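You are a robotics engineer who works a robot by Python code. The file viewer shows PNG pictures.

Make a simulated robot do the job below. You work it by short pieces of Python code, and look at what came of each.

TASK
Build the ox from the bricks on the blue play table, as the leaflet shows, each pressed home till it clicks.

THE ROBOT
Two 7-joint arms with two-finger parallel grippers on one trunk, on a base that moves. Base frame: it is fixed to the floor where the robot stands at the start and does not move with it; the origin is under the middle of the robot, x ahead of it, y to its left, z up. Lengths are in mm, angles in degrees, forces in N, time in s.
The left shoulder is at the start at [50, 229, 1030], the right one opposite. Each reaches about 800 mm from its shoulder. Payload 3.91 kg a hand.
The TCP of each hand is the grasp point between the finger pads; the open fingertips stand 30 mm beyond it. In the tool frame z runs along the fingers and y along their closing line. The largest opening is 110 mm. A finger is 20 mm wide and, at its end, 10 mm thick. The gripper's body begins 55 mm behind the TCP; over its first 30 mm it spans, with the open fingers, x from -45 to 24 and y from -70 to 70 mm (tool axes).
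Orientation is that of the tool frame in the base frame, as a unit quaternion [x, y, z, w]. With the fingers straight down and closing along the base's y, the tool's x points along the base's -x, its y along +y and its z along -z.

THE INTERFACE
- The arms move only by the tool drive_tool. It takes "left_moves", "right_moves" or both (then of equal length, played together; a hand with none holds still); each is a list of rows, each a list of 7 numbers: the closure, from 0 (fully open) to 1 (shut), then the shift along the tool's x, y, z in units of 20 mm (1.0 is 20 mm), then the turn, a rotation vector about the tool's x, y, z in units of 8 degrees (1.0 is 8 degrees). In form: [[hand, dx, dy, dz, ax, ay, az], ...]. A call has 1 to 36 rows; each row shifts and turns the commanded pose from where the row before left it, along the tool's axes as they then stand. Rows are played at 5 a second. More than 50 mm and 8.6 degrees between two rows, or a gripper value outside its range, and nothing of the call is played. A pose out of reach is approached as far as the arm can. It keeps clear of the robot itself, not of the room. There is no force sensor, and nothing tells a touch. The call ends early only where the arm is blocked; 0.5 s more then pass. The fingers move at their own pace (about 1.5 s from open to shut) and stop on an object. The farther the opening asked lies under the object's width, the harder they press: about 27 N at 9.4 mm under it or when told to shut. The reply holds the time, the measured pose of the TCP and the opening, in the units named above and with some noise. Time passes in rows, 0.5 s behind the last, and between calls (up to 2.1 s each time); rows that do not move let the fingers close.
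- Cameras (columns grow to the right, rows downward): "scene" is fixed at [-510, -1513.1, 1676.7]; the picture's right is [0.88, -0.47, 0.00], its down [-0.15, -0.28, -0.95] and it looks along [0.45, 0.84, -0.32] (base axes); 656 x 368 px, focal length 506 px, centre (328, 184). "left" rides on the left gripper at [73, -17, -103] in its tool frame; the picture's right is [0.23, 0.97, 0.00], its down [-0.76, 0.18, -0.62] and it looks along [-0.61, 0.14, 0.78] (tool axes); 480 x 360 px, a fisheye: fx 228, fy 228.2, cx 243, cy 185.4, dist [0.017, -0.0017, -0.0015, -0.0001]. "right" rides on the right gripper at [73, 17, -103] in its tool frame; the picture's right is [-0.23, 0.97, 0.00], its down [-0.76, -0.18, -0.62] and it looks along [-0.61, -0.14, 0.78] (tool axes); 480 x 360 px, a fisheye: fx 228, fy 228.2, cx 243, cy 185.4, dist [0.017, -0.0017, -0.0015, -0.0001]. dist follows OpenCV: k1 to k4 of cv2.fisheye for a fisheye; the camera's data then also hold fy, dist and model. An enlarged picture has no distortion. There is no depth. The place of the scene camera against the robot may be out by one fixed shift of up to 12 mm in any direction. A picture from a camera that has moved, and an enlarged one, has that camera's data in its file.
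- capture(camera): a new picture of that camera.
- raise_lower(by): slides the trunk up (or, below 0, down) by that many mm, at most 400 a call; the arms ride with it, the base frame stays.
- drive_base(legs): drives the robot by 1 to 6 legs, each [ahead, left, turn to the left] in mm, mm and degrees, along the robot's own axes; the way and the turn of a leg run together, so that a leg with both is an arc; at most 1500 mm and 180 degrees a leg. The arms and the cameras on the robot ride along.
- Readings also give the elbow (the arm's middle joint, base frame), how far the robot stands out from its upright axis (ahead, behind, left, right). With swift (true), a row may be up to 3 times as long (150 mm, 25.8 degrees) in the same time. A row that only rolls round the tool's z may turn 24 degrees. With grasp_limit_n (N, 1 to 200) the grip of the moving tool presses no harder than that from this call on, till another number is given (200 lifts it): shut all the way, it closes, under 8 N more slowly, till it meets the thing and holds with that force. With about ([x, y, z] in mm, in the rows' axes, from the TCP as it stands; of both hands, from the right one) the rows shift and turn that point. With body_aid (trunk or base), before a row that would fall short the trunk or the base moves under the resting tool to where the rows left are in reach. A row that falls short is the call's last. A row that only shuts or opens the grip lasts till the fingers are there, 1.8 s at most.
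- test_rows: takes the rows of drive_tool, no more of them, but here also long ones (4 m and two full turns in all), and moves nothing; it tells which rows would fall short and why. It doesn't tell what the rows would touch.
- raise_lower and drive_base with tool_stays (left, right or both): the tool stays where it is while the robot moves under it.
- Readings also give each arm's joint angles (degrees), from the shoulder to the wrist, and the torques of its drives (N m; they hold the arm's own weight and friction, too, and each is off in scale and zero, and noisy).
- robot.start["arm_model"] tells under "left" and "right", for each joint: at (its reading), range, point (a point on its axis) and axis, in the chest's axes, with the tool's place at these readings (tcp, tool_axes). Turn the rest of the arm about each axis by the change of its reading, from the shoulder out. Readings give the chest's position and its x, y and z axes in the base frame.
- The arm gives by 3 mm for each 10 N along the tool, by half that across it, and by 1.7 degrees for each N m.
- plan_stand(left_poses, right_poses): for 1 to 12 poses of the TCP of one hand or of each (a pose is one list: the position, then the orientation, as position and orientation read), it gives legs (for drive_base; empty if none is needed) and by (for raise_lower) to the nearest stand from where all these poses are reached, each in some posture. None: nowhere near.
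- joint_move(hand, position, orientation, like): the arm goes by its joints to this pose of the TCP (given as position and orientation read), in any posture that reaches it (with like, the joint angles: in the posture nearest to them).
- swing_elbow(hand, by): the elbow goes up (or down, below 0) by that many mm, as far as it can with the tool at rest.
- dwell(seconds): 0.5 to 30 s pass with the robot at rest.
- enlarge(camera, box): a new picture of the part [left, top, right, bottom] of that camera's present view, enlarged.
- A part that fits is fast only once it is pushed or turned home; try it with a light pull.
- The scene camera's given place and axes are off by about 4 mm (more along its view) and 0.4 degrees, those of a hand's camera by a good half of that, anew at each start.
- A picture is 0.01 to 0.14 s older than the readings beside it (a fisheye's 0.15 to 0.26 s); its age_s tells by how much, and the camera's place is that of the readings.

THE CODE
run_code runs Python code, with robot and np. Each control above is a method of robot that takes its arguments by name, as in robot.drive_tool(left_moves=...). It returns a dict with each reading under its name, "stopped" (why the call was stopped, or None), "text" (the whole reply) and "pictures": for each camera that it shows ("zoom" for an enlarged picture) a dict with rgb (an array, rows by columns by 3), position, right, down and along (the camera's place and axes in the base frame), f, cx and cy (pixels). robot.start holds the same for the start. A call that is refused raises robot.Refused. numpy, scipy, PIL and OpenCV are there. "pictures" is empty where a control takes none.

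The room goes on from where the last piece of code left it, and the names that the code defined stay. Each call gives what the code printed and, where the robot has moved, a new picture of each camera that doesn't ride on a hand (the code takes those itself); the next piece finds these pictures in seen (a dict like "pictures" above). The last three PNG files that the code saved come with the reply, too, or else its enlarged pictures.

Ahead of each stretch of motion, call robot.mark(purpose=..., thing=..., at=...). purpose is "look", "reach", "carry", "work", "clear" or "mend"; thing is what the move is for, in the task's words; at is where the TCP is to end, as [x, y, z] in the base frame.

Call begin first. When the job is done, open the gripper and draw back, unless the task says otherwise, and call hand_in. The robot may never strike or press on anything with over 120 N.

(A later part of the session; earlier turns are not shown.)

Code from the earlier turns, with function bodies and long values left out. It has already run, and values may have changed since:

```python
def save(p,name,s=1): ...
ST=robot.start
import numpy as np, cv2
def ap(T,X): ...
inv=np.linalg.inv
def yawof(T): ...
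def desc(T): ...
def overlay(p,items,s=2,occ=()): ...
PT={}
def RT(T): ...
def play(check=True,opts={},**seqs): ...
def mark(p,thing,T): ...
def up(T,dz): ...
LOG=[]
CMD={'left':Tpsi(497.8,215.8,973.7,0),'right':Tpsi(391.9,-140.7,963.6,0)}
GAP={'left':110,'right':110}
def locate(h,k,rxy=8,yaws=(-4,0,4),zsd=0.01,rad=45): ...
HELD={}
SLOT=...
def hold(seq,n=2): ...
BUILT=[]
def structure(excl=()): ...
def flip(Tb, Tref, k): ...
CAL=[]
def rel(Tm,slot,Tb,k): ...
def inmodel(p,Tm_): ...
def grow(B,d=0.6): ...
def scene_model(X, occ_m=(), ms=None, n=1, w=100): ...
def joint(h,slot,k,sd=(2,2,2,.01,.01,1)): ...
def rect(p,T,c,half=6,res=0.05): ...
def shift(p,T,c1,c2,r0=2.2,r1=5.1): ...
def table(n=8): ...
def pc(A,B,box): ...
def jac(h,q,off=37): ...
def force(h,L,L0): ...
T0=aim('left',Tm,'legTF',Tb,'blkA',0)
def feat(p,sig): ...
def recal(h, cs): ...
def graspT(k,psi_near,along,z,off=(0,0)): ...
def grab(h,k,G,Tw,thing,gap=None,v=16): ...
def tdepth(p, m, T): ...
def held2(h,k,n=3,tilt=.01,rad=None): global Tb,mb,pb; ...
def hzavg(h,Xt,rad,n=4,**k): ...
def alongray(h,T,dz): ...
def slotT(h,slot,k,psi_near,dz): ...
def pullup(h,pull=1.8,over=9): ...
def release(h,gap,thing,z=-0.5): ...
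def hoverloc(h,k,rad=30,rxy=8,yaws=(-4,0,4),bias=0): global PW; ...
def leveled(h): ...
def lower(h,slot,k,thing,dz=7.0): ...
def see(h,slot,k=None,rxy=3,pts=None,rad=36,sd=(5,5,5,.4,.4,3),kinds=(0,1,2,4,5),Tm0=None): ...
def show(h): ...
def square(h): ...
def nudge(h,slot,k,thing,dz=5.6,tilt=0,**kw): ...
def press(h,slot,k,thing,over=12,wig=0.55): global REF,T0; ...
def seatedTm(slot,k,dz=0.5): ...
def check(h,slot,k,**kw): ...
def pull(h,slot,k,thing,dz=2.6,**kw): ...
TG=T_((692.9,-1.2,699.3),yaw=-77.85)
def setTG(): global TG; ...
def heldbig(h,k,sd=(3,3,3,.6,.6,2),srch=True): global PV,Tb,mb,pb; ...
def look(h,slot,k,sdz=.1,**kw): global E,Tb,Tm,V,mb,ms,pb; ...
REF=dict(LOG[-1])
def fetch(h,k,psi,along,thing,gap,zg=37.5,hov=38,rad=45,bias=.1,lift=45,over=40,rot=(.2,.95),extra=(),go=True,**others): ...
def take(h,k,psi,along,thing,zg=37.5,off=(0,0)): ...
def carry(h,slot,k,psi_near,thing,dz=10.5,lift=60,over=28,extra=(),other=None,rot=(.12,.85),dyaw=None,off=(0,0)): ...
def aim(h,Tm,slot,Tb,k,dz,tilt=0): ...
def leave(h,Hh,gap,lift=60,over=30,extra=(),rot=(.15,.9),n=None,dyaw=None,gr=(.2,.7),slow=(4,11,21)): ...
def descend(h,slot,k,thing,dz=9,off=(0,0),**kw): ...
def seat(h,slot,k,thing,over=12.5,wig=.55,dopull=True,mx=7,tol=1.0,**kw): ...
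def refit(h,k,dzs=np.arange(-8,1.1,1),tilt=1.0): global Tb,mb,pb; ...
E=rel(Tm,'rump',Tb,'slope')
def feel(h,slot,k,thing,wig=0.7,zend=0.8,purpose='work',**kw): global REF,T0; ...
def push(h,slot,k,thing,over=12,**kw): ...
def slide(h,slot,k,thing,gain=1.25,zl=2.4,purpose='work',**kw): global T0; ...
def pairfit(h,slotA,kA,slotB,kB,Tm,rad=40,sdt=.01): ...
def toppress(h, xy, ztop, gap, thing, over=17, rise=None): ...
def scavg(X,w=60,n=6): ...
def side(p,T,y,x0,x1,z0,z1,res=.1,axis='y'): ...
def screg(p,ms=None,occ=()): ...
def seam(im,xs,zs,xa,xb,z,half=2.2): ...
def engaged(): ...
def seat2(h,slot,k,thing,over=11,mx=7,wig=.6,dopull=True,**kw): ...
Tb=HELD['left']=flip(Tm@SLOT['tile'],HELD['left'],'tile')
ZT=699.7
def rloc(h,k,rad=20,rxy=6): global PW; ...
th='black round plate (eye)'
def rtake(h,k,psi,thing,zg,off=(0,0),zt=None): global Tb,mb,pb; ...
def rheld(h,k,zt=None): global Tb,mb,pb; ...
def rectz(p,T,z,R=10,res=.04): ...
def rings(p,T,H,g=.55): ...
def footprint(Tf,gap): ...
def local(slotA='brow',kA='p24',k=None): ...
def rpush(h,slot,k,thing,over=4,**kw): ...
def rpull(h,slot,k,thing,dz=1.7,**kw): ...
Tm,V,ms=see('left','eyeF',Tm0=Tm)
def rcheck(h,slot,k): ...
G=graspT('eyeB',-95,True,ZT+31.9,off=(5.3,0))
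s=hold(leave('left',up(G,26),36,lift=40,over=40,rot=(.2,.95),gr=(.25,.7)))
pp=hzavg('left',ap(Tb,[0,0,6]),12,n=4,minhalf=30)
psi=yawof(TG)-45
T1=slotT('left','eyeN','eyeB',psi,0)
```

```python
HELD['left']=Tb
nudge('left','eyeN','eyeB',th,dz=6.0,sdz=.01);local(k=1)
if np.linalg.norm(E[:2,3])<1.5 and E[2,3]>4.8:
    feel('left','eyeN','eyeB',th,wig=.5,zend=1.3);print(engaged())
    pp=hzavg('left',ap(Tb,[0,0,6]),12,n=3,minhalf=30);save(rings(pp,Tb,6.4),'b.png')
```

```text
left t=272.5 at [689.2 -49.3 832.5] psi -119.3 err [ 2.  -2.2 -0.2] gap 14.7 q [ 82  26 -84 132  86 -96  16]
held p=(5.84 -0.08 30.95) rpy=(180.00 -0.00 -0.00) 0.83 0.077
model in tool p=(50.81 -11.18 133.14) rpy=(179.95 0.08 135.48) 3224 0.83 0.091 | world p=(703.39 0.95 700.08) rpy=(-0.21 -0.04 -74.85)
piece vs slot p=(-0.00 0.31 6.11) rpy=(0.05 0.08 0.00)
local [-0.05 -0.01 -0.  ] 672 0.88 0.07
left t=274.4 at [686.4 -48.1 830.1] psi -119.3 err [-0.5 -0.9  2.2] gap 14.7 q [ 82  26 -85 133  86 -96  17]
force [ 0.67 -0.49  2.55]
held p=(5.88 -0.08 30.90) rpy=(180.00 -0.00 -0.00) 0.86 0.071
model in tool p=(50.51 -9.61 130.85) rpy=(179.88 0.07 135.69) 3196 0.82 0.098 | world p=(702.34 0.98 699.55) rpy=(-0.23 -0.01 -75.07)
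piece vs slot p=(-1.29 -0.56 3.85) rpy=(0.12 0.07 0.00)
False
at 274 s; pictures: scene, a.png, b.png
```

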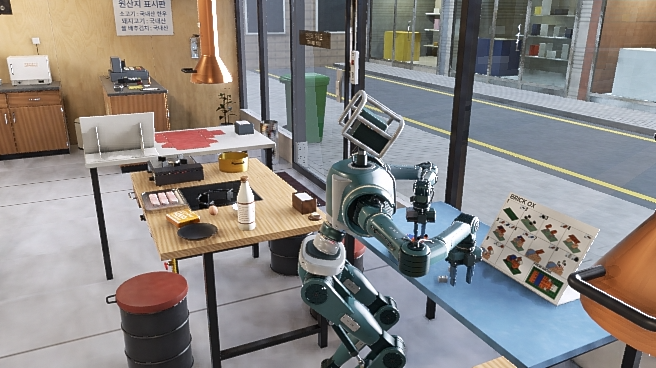

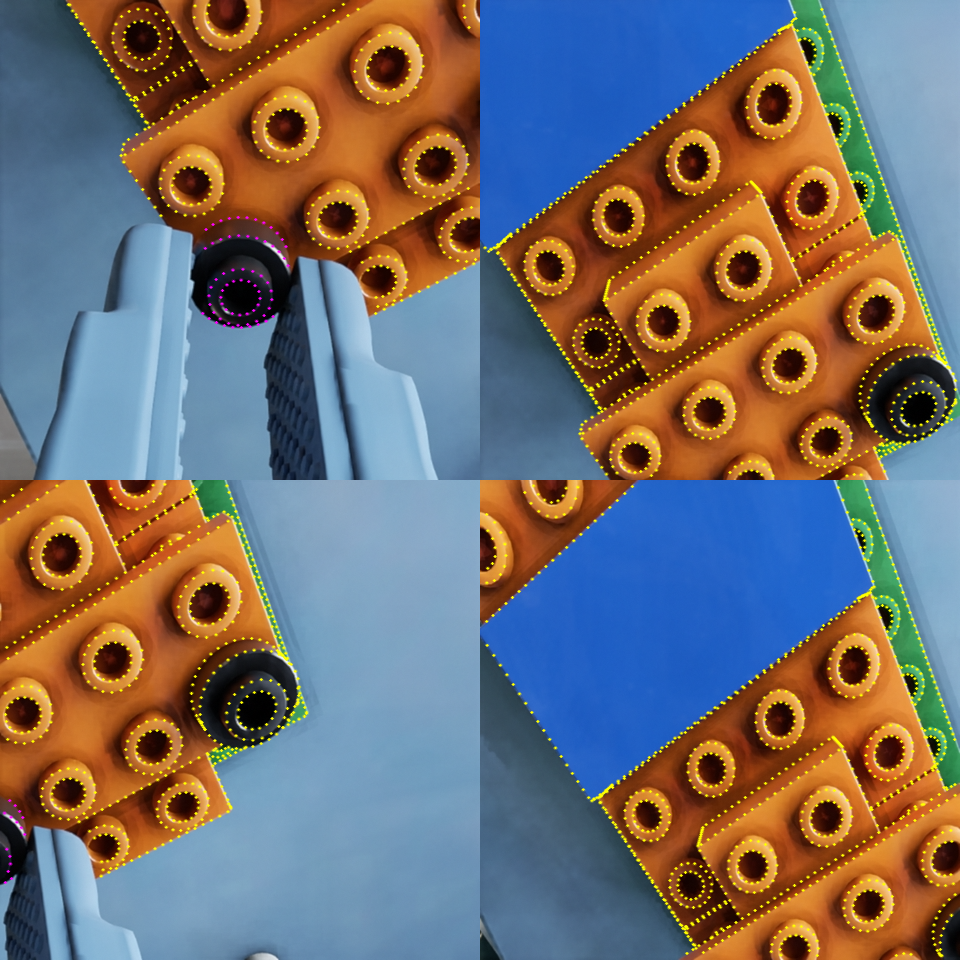

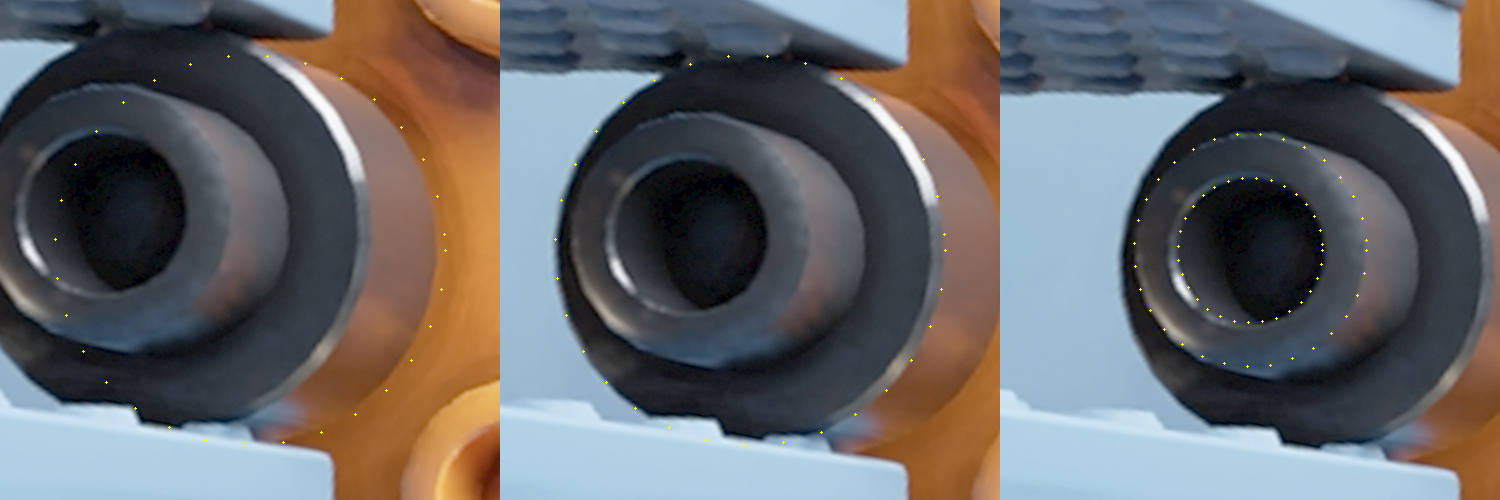

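```python
slide('left','eyeN','eyeB',th,gain=1.2,zl=2.9);print(engaged())
```

```text
left t=275.8 at [686.7 -51.4 830.5] psi -119.3 err [-1.2 -2.9  1.8] gap 14.7 q [ 82  26 -85 132  86 -96  16]
force [ 0.75 -1.47  0.96]
held p=(5.87 -0.08 30.91) rpy=(180.00 0.00 -0.00) 0.82 0.072
model in tool p=(51.22 -10.71 130.08) rpy=(179.95 0.15 135.71) 3155 0.82 0.091 | world p=(701.97 -0.34 700.07) rpy=(-0.20 -0.06 -75.13)
piece vs slot p=(0.14 -0.16 3.05) rpy=(0.05 0.15 0.00)
True
at 276 s; pictures: scene, a.png
```

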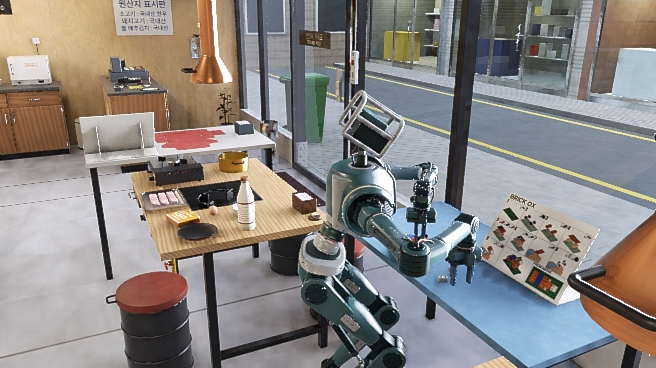

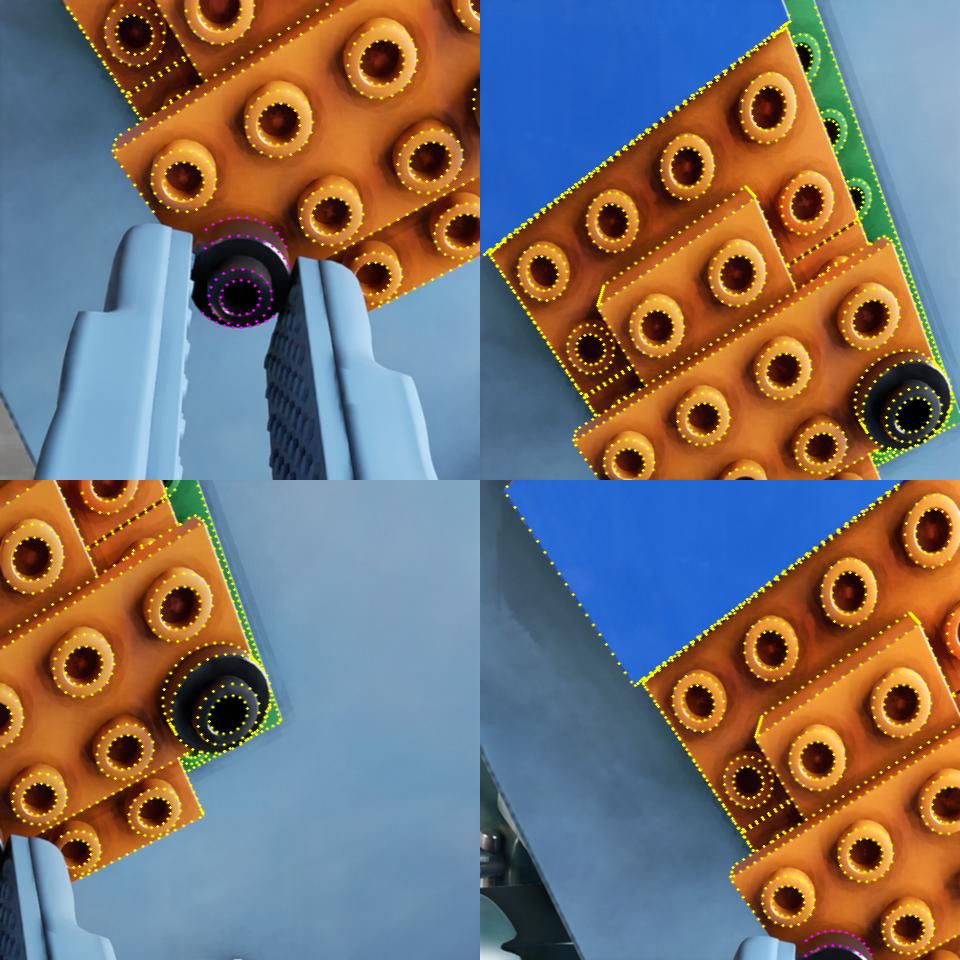

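```python
rpush('left','eyeN','eyeB',th,over=4.8);local(k=1)
if E[2,3]<.4: rpull('left','eyeN','eyeB',th,dz=1.9)
```

```text
left t=276.8 at [687.2 -50.5 825.5] psi -119.3 err [-0.7 -2.   3.7] gap 14.7 q [ 81  26 -85 132  85 -96  16]
force [-0.72 -1.    6.2 ]
held p=(5.84 -0.07 30.95) rpy=(180.00 0.00 -0.00) 0.87 0.072
model in tool p=(51.37 -10.98 126.52) rpy=(179.95 0.01 135.64) 3304 0.8 0.098 | world p=(702.56 0.64 700.23) rpy=(-0.17 0.06 -75.02)
piece vs slot p=(0.19 -0.12 -0.46) rpy=(0.05 0.01 -0.00)
local [-0.05 -0.01 -0.  ] 628 0.9 0.07
left t=277.9 at [688.3 -49.8 828.5] psi -119.3 err [ 0.4 -1.3  0. ] gap 14.7 q [ 81  26 -85 132  85 -96  16]
force [ 0.71 -1.84 -4.83]
held p=(5.84 -0.06 30.95) rpy=(180.00 0.00 -0.00) 0.87 0.072
model in tool p=(51.03 -10.79 126.84) rpy=(179.87 0.20 135.66) 3086 0.84 0.091 | world p=(702.88 0.70 700.97) rpy=(-0.36 -0.13 -75.03)
piece vs slot p=(0.15 -0.13 -0.30) rpy=(0.13 0.20 0.00)
PULL: hand rose 1.1, slot fell away from the hand by 0.16, gap -0.30
at 278 s; pictures: scene, a.png
```

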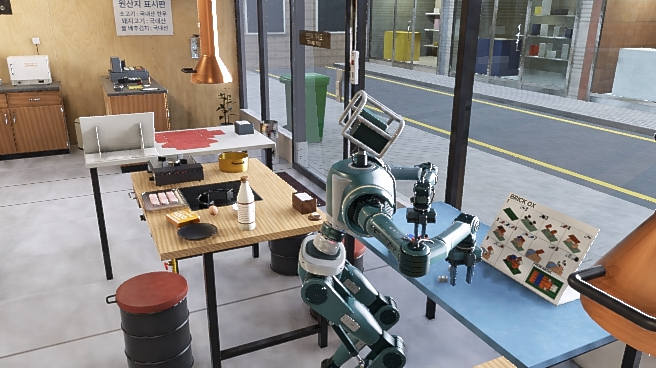

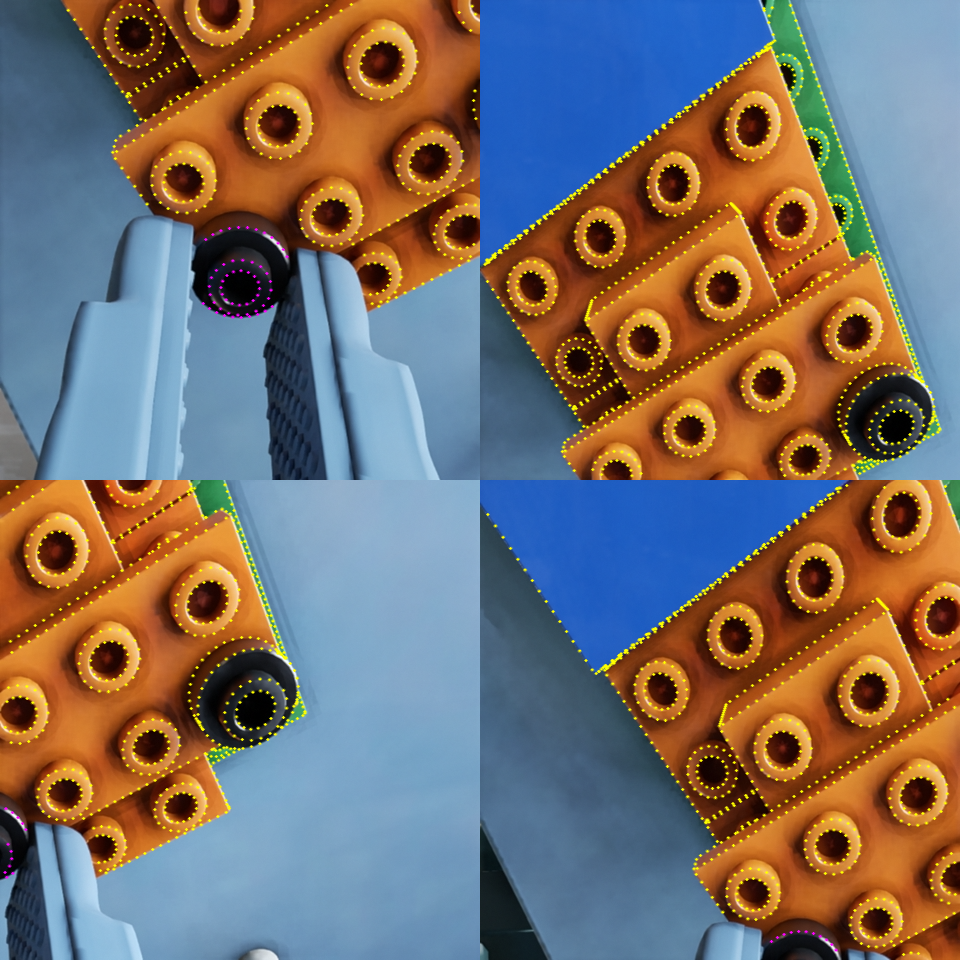

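```python
release('left',37,th,z=0.4)
BUILT.append(('eyeB','eyeN'))
Tm,V,ms=see('left','eyeN',Tm0=Tm);setTG();print(desc(TG))
rcheck('left','eyeN','eyeB')
th='white round brick (horn)'
G=graspT('hornA',-90,True,ZT+38.5);mark('reach',th,G)
play(left=hold(leave('left',up(G,26),37,lift=36,over=55,rot=(.2,.95),gr=(.25,.7),extra=([775,-18,866],))))
pe,me=rloc('left','hornA',rad=24)
```

```text
left t=278.8 at [688.  -49.7 824.6] psi -119.9 err [ 0.1 -1.2 -2.4] gap 36.9 q [ 81  26 -85 132  85 -96  16]
model in tool p=(50.88 -11.16 126.71) rpy=(-179.96 0.07 135.22) 3230 0.82 0.093 | world p=(703.25 -0.21 699.21) rpy=(-0.16 -0.03 -75.17)
p=(703.25 -0.21 699.30) rpy=(0.00 0.00 -75.17)
apparent offset [-0.07 -0.1  -0.  ] 0.88 0.07
left t=281.3 at [841.8   7.  764. ] psi -89.8 err [-1.8 -0.5 -0.2] gap 36.9 q [ 74  50 -86 120  77 -88  10]
left hornA p=(842.89 6.50 699.70) rpy=(-0.00 0.00 0.00) 0.57 0.84 0.109
free z p=(842.59 7.50 701.66) rpy=(-0.00 0.00 0.00) {'n': 129, 'good': 0.86, 'rms': 0.068, 'sd': array([0.08, 0.27, 0.56, 0.01, 0.01, 0.01])}
at 281 s; pictures: scene, c.png, b.png
```

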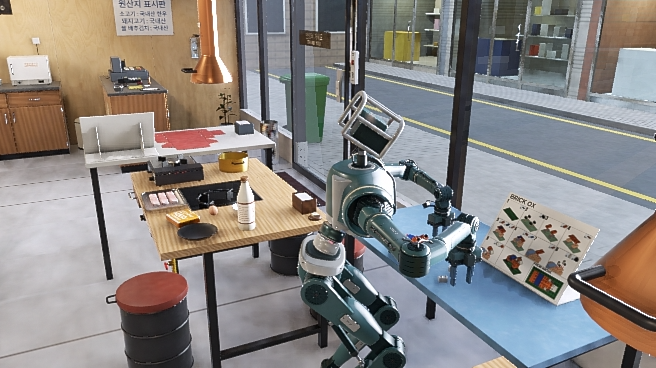

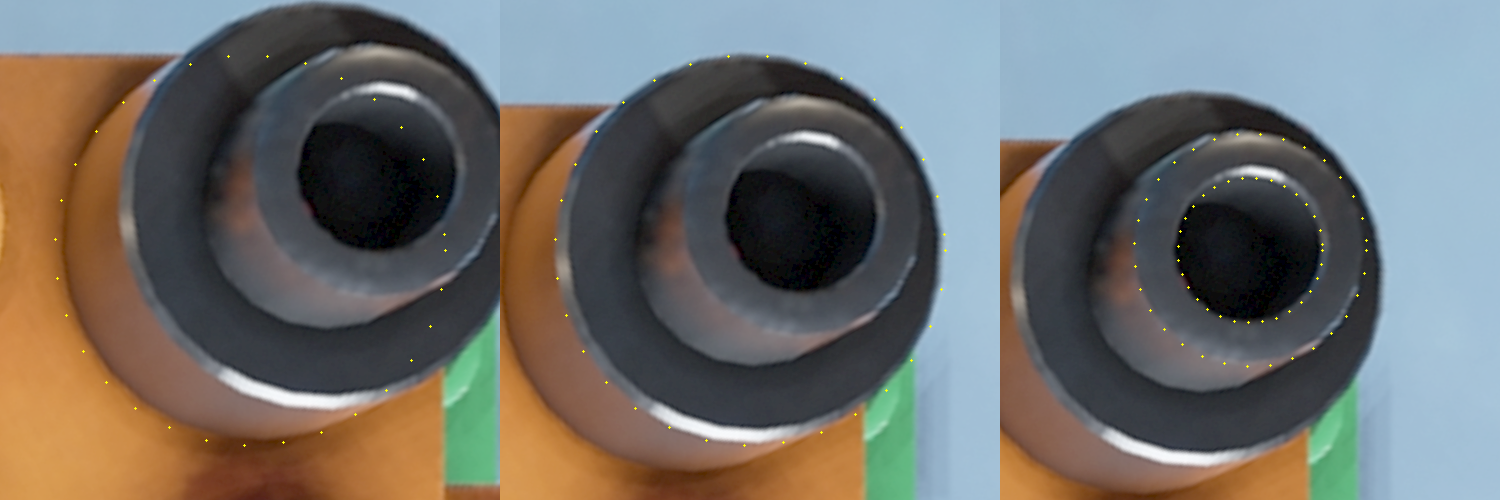

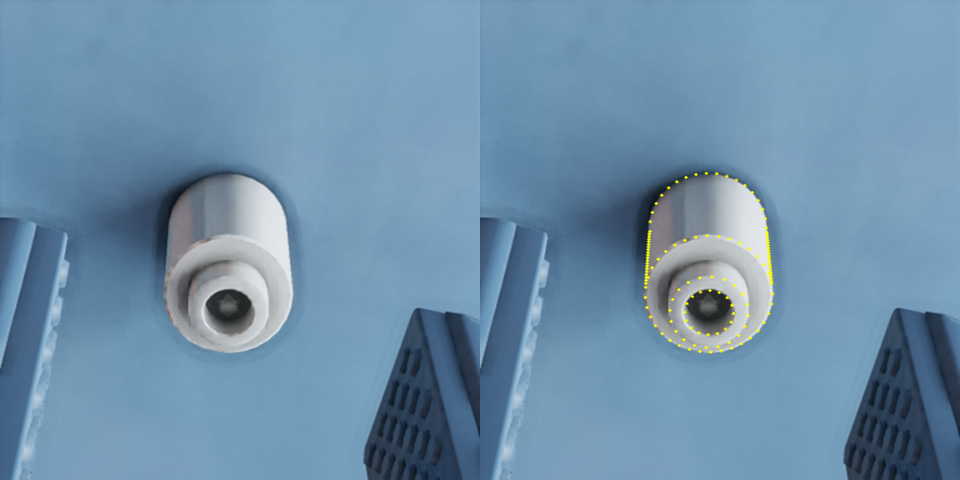

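```python
rtake('left','hornA',-90,th,38.8)
pp=hzavg('left',ap(Tb,[0,0,12]),18,n=4,minhalf=34);save(rings(pp,Tb,19.2,g=1.2),'b.png')
```

```text
left t=283.1 at [844.    5.4 738.9] psi -90.0 err [-0.3 -1.2 -0.1] gap 14.4 q [ 71  49 -87 118  74 -86   9]
tcp z 738.4949427667593 tilt [ 0.2  -0.07]
held (table z) p=(0.29 -0.17 38.80) rpy=(180.00 0.00 0.00) {'n': 72, 'good': 0.78, 'rms': 0.103, 'sd': array([0.05, 0.06, 0.01, 0.01, 0.01, 0.01])}
held (size) p=(-0.27 -0.00 39.74) rpy=(180.00 0.00 -0.00) {'n': 72, 'good': 0.78, 'rms': 0.106, 'sd': array([0.4 , 0.12, 0.68, 0.01, 0.01, 0.01])}
at 283 s; pictures: scene, a.png, b.png
```

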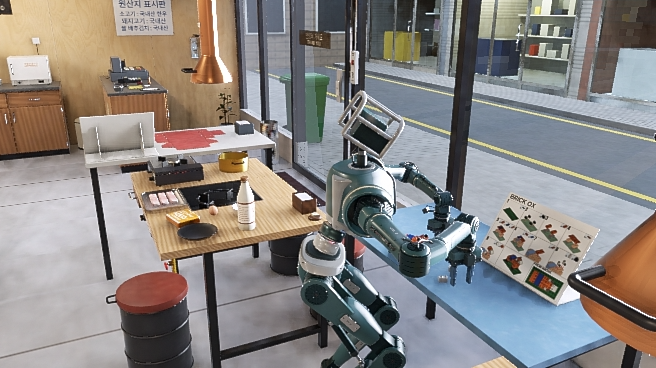

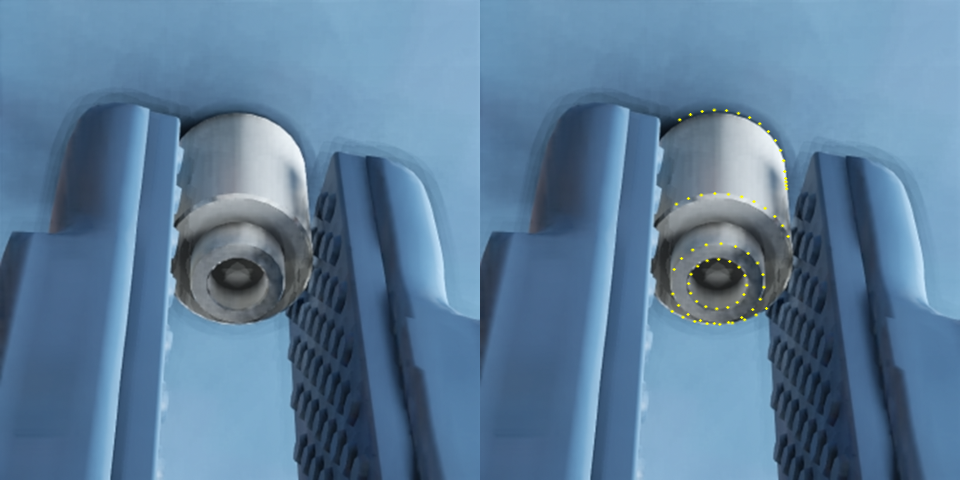

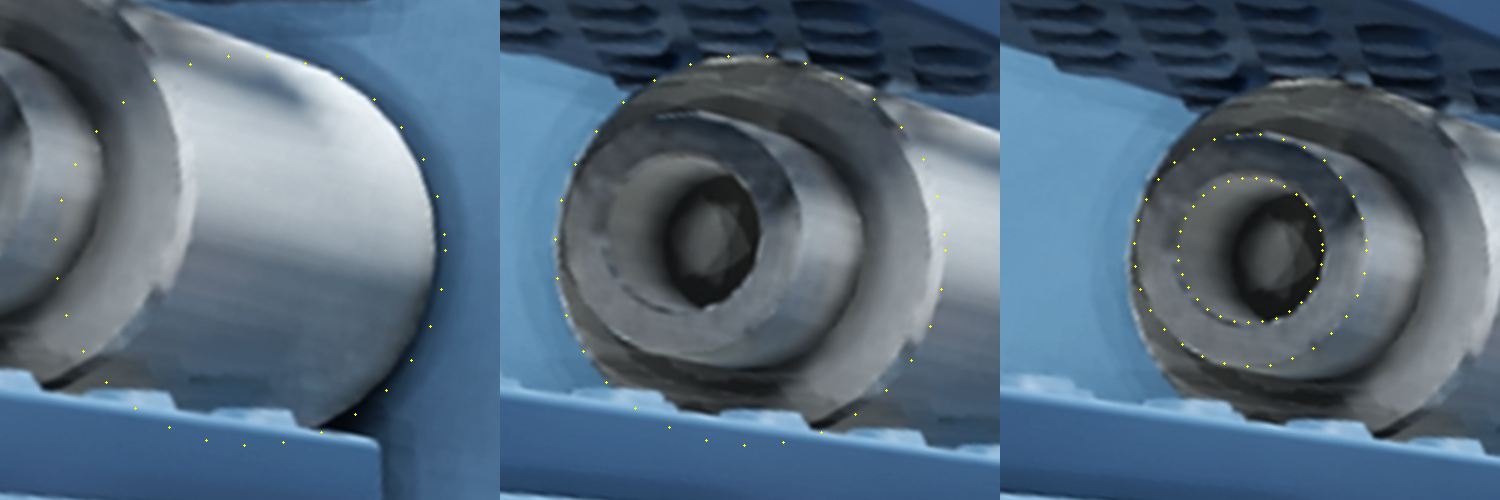

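```python
HELD['left'][0,3]-=.1
carry('left','hornF','hornA',yawof(TG),th,dz=11,lift=105,over=26,off=(-.6,0))
look('left','hornF','hornA',sdz=.01,rxy=4)
```

```text
left t=285.0 at [734.6 -16.8 844.3] psi -75.0 err [ 1.9  0.  -0.8] gap 14.4 q [ 81  37 -80 134  88 -98  51]
held p=(0.20 -0.21 38.79) rpy=(180.00 -0.00 0.00) 0.75 0.102
model in tool p=(23.92 -23.63 145.79) rpy=(-179.87 0.36 -179.81) 2560 0.8 0.099 | world p=(703.75 1.41 699.42) rpy=(-0.01 0.10 -75.17)
piece vs slot p=(0.31 -0.26 10.79) rpy=(-0.13 0.36 -0.00)
at 285 s; pictures: scene, a.png
```

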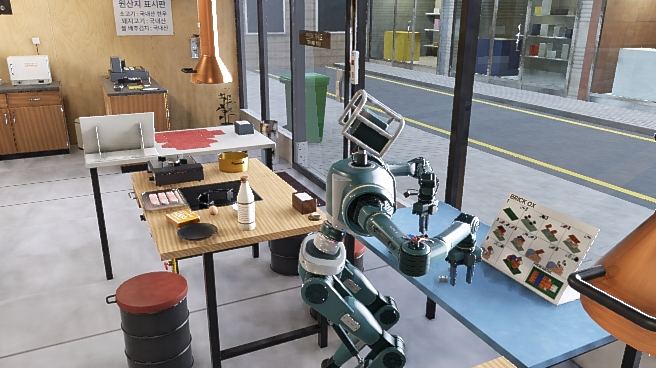

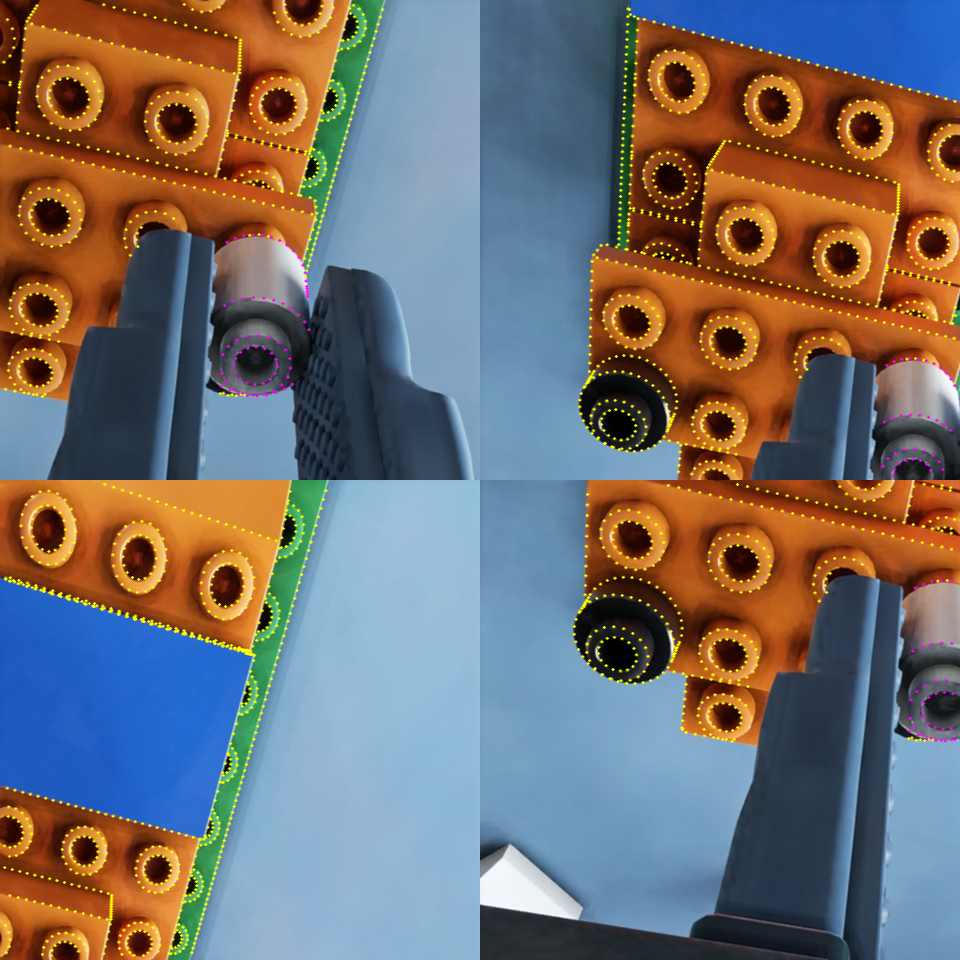

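```python
def rnudge(h,slot,k,thing,dz=5.6,off=(0,0),**kw):
    T1=aim(h,Tm,slot,Tb,k,dz,tilt=0);T1[:3,3]+=TG[:3,:3]@np.r_[off,0];d=CMD[h][2,3]-T1[2,3];mark('carry',thing,up(T1,-dz))
    play(**{h:[(up(T1,d*f),GAP[h]) for f in((.7,.35,.1,0,0) if d>3 else (.4,0,0))]},check=False);look(h,slot,k,sdz=.01,Tm0=inv(inv(CAL[-1]['cmd'])@CMD[h])@Tm,**kw)
def rfeel(h,slot,k,thing,zend=1.2,**kw):
    global T0,REF
    T0=aim(h,Tm,slot,Tb,k,0);REF=dict(LOG[-1]);mark('work',thing,T0);z0=CMD[h][2,3]-T0[2,3]
    play(**{h:[(up(T0,z),GAP[h]) for z in(4.8,3.8,2.9,2.0,zend) if z<z0-.3]},check=False);print('force',force(h,ST,REF)[0])
    look(h,slot,k,sdz=.05,sd=(5,5,5,1,1,3),Tm0=seatedTm(slot,k,2.6),rxy=3,**kw)
rnudge('left','hornF','hornA',th,dz=5.7,off=(-.2,0))
if np.linalg.norm(E[:2,3])<.7 and E[2,3]<6.2: rfeel('left','hornF','hornA',th);print(engaged())
```

```text
left t=286.1 at [732.3 -17.3 840.5] psi -75.0 err [-0.5 -1.   0.5] gap 14.4 q [ 81  37 -81 134  87 -98  51]
held p=(0.02 -0.14 38.80) rpy=(180.00 -0.00 0.00) 0.71 0.118
model in tool p=(23.69 -23.58 141.16) rpy=(-179.84 0.40 -179.91) 2666 0.81 0.097 | world p=(703.38 0.81 699.69) rpy=(0.06 0.13 -75.17)
piece vs slot p=(0.34 -0.25 6.14) rpy=(-0.16 0.40 -0.00)
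left t=287.4 at [732.5 -17.4 836.8] psi -75.0 err [-0.4 -1.4  1.7] gap 14.4 q [ 80  37 -81 134  87 -98  50]
force [1.24 0.77 3.7 ]
held p=(0.03 -0.16 38.80) rpy=(180.00 -0.00 0.00) 0.72 0.114
model in tool p=(23.52 -23.86 137.54) rpy=(-179.90 0.32 179.99) 2679 0.8 0.098 | world p=(702.92 -0.01 699.87) rpy=(0.03 -0.04 -75.00)
piece vs slot p=(0.05 -0.13 2.57) rpy=(-0.10 0.32 0.00)
True
at 287 s; pictures: scene, a.png
```

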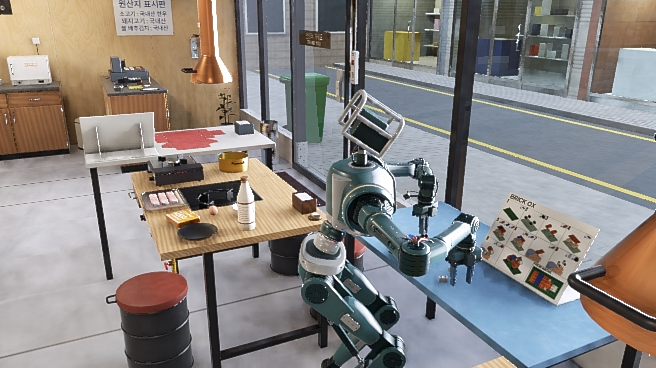

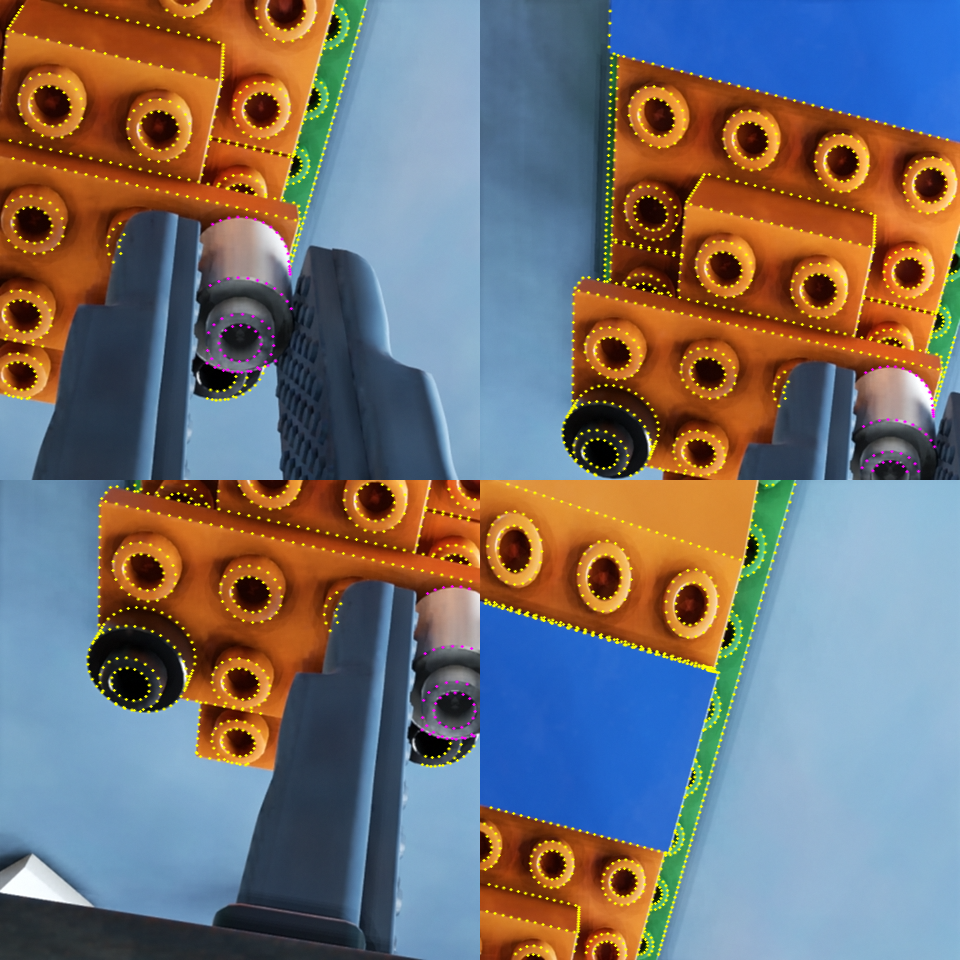

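```python
rpush('left','hornF','hornA',th,over=4.6);local(k=1)
if E[2,3]<.5: rpull('left','hornF','hornA',th,dz=1.8)
```

```text
left t=288.3 at [733.3 -17.6 834.2] psi -75.0 err [ 0.4 -1.6  4.9] gap 14.4 q [ 80  37 -82 134  86 -97  50]
force [-1.39  0.62 11.05]
held p=(0.02 -0.13 38.80) rpy=(180.00 -0.00 0.00) 0.74 0.113
model in tool p=(23.83 -24.15 134.81) rpy=(179.93 0.17 -179.96) 2640 0.79 0.101 | world p=(703.49 0.12 699.88) rpy=(0.02 0.11 -75.07)
piece vs slot p=(0.09 -0.08 -0.03) rpy=(0.07 0.17 -0.00)
local [-0.06  0.    0.  ] 308 0.86 0.078
left t=289.2 at [733.4 -17.5 834.7] psi -74.9 err [ 0.5 -1.5 -1. ] gap 14.4 q [ 80  37 -81 134  86 -98  51]
force [ 0.31  0.31 -1.45]
held p=(0.02 -0.11 38.80) rpy=(180.00 -0.00 0.00) 0.74 0.112
model in tool p=(23.71 -24.03 134.97) rpy=(-179.99 0.25 -179.95) 2648 0.79 0.1 | world p=(703.42 0.74 699.87) rpy=(-0.03 0.08 -74.99)
piece vs slot p=(0.09 -0.05 0.07) rpy=(-0.01 0.25 -0.00)
PULL: hand rose 0.1, slot fell away from the hand by 0.09, gap 0.07
at 289 s; pictures: scene, a.png
```

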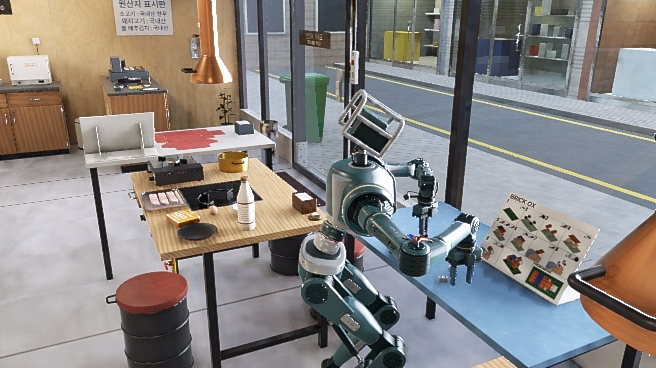

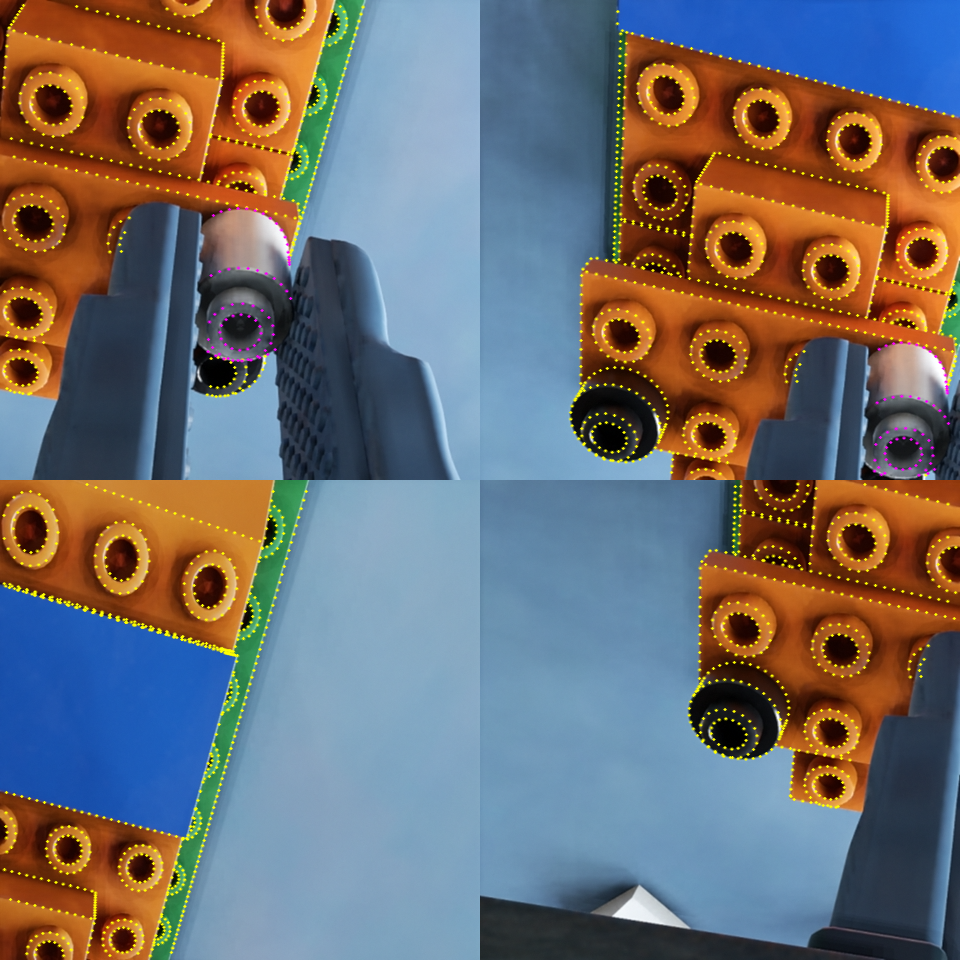

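```python
release('left',37,th,z=0.2)
BUILT.append(('hornA','hornF'))
Tm,V,ms=see('left','hornF',Tm0=Tm);setTG();print(desc(TG));local()
rcheck('left','hornF','hornA')
pp=hzavg('left',ap(Tm@SLOT['hornF'],[0,0,10]),18,n=4,minhalf=34);save(rings(pp,Tm@SLOT['hornF'],19.2,g=1.2),'c.png')
G=graspT('hornB',-75,True,ZT+38.8);mark('reach',th,G)
play(left=hold(leave('left',up(G,26),37,lift=40,over=55,rot=(.2,.95),gr=(.25,.7),extra=([748,-100,870],))))
pe,me=rloc('left','hornB',rad=24)
```

```text
left t=289.9 at [733.3 -17.6 834. ] psi -75.0 err [ 0.4 -1.6 -0.1] gap 36.8 q [ 80  37 -82 134  86 -98  50]
model in tool p=(23.53 -23.95 134.59) rpy=(179.99 0.20 -179.86) 2674 0.77 0.103 | world p=(703.03 0.66 700.19) rpy=(-0.04 0.13 -75.18)
p=(703.03 0.66 699.30) rpy=(0.00 0.00 -75.18)
local [-0.05  0.01  0.  ] 231 0.83 0.083
apparent offset [ 0.1 -0.1  0. ] 0.87 0.091
left t=292.4 at [ 754.2 -172.9  764.5] psi -75.0 err [-0.8 -2.9  0. ] gap 36.8 q [ 77  12 -90  98  78 -90  41]
left hornB p=(755.45 -170.55 699.70) rpy=(-0.00 0.00 -0.00) 0.6 0.88 0.087
free z p=(755.15 -170.04 700.95) rpy=(-0.00 0.00 -0.00) {'n': 130, 'good': 0.87, 'rms': 0.067, 'sd': array([0.14, 0.23, 0.56, 0.01, 0.01, 0.01])}
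at 292 s; pictures: scene, c.png, b.png
```

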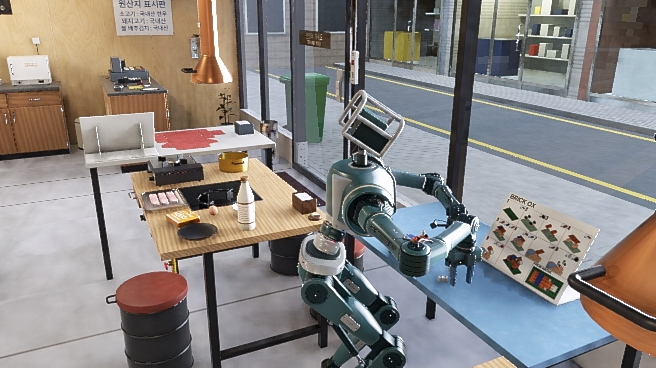

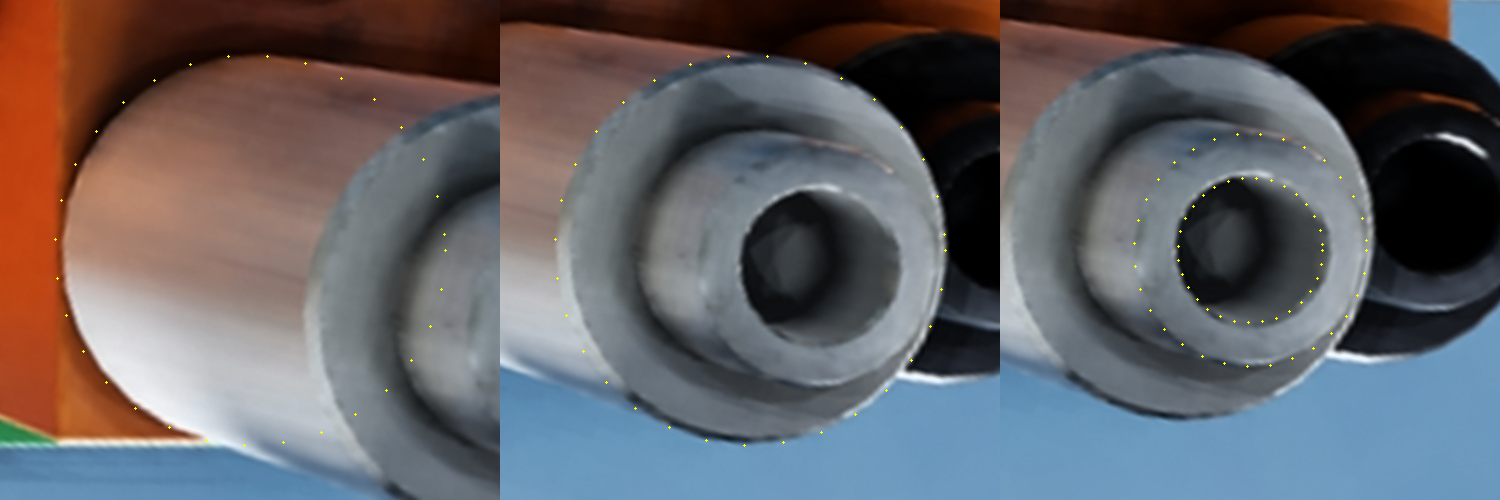

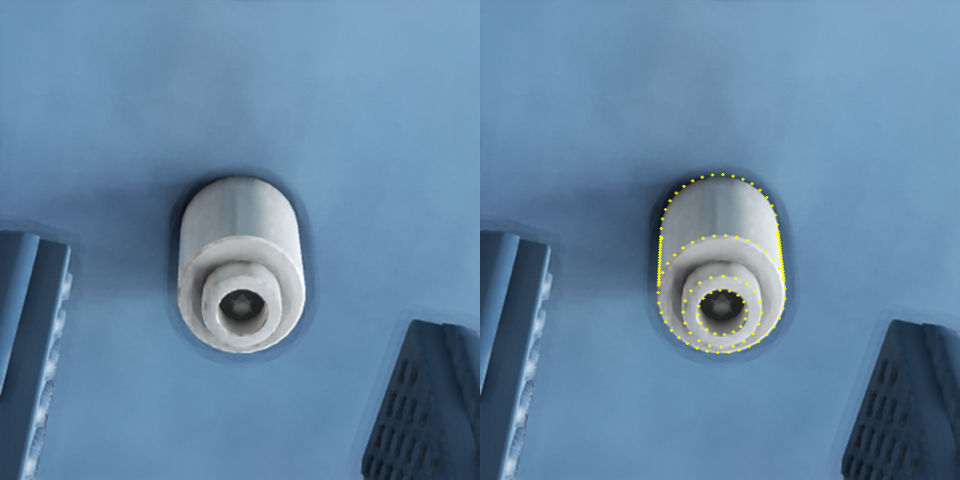

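```python
try:
    Tw_,pw_,mw_=locate('left','wslope',rxy=6,rad=35);save(overlay(pw_,[(mw_,Tw_)],s=1),'c.png')
except Exception as e: print(e)
rtake('left','hornB',-75,th,38.8)
if abs(Tb[0,3])<2 and abs(Tb[1,3])<.6 and 13<ST['left_finger_gap']<16:
    HELD['left'][0,3]-=.15
    carry('left','hornN','hornB',yawof(TG),th,dz=11,lift=95,over=26,off=(-.8,0),extra=([705,-75,868],))
    look('left','hornN','hornB',sdz=.01,rxy=4)
```

```text
left wslope p=(680.76 -212.95 699.70) rpy=(0.00 0.00 60.28) 0.51 0.72 0.114
left t=294.2 at [ 755.5 -168.5  740.1] psi -74.9 err [-1.1  0.   1. ] gap 14.2 q [ 75  13 -91  98  75 -88  40]
tcp z 739.7840466433338 tilt [ 0.37 -0.03]
held (table z) p=(-1.98 -0.08 40.08) rpy=(-180.00 0.00 0.00) {'n': 67, 'good': 0.76, 'rms': 0.096, 'sd': array([0.05, 0.06, 0.01, 0.01, 0.01, 0.01])}
held (size) p=(-2.40 0.04 40.84) rpy=(180.00 0.00 0.00) {'n': 67, 'good': 0.79, 'rms': 0.088, 'sd': array([0.41, 0.13, 0.69, 0.01, 0.01, 0.01])}
left t=296.3 at [685.2 -26.8 848.1] psi -74.9 err [-0.1 -1.   1.7] gap 14.2 q [ 82  28 -81 137  90 -99  62]
held p=(-2.31 0.11 40.08) rpy=(-180.00 0.00 0.00) 0.72 0.114
model in tool p=(20.73 24.66 148.04) rpy=(179.98 0.31 -179.90) 3287 0.72 0.107 | world p=(703.85 0.47 700.35) rpy=(-0.02 0.06 -75.00)
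piece vs slot p=(-0.33 -0.54 11.82) rpy=(0.02 0.31 -0.00)
at 296 s; pictures: scene, c.png, a.png
```

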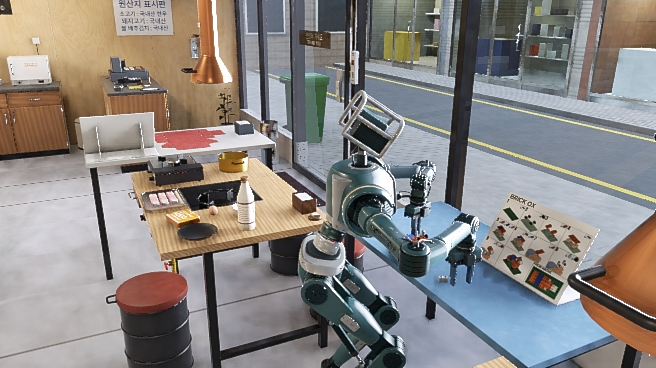

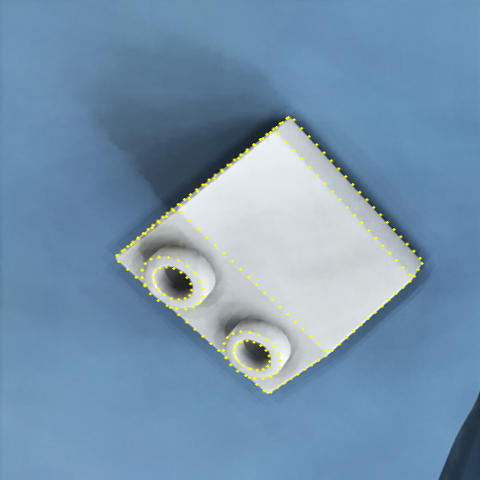

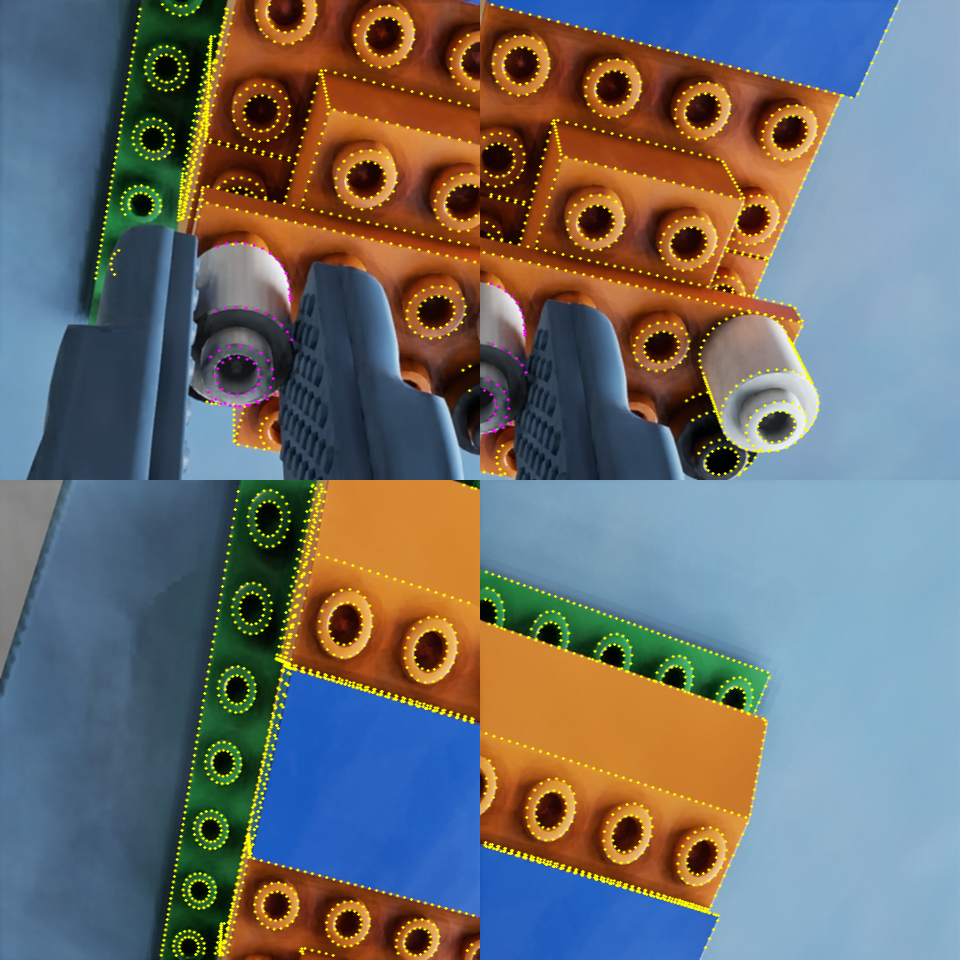

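```python
PT['wslope']=Tw_
rnudge('left','hornN','hornB',th,dz=5.6,off=(-.2,0))
if np.linalg.norm(E[:2,3])<.8 and E[2,3]<6.2: rfeel('left','hornN','hornB',th);print(engaged())
```

```text
left t=297.4 at [684.8 -26.6 840.5] psi -74.9 err [-1.  -0.8  0.3] gap 14.2 q [ 81  29 -82 137  88 -98  62]
held p=(-2.30 0.10 40.08) rpy=(-180.00 -0.00 0.00) 0.78 0.114
model in tool p=(21.04 24.63 141.66) rpy=(179.99 0.20 -179.89) 3758 0.74 0.101 | world p=(703.23 1.33 699.26) rpy=(-0.04 0.16 -75.04)
piece vs slot p=(-0.25 -0.52 5.49) rpy=(0.01 0.20 -0.00)
left t=298.5 at [686.3 -27.4 839.8] psi -75.0 err [-0.  -1.4  3.9] gap 14.2 q [ 81  29 -82 137  87 -98  62]
force [0.33 0.8  4.39]
held p=(-2.29 0.12 40.08) rpy=(-180.00 -0.00 0.00) 0.76 0.118
model in tool p=(21.57 24.02 138.40) rpy=(179.99 0.19 -179.79) 3780 0.76 0.101 | world p=(703.41 0.13 700.26) rpy=(0.01 0.18 -75.19)
piece vs slot p=(0.27 0.17 2.23) rpy=(0.01 0.19 -0.00)
True
at 299 s; pictures: scene, a.png
```

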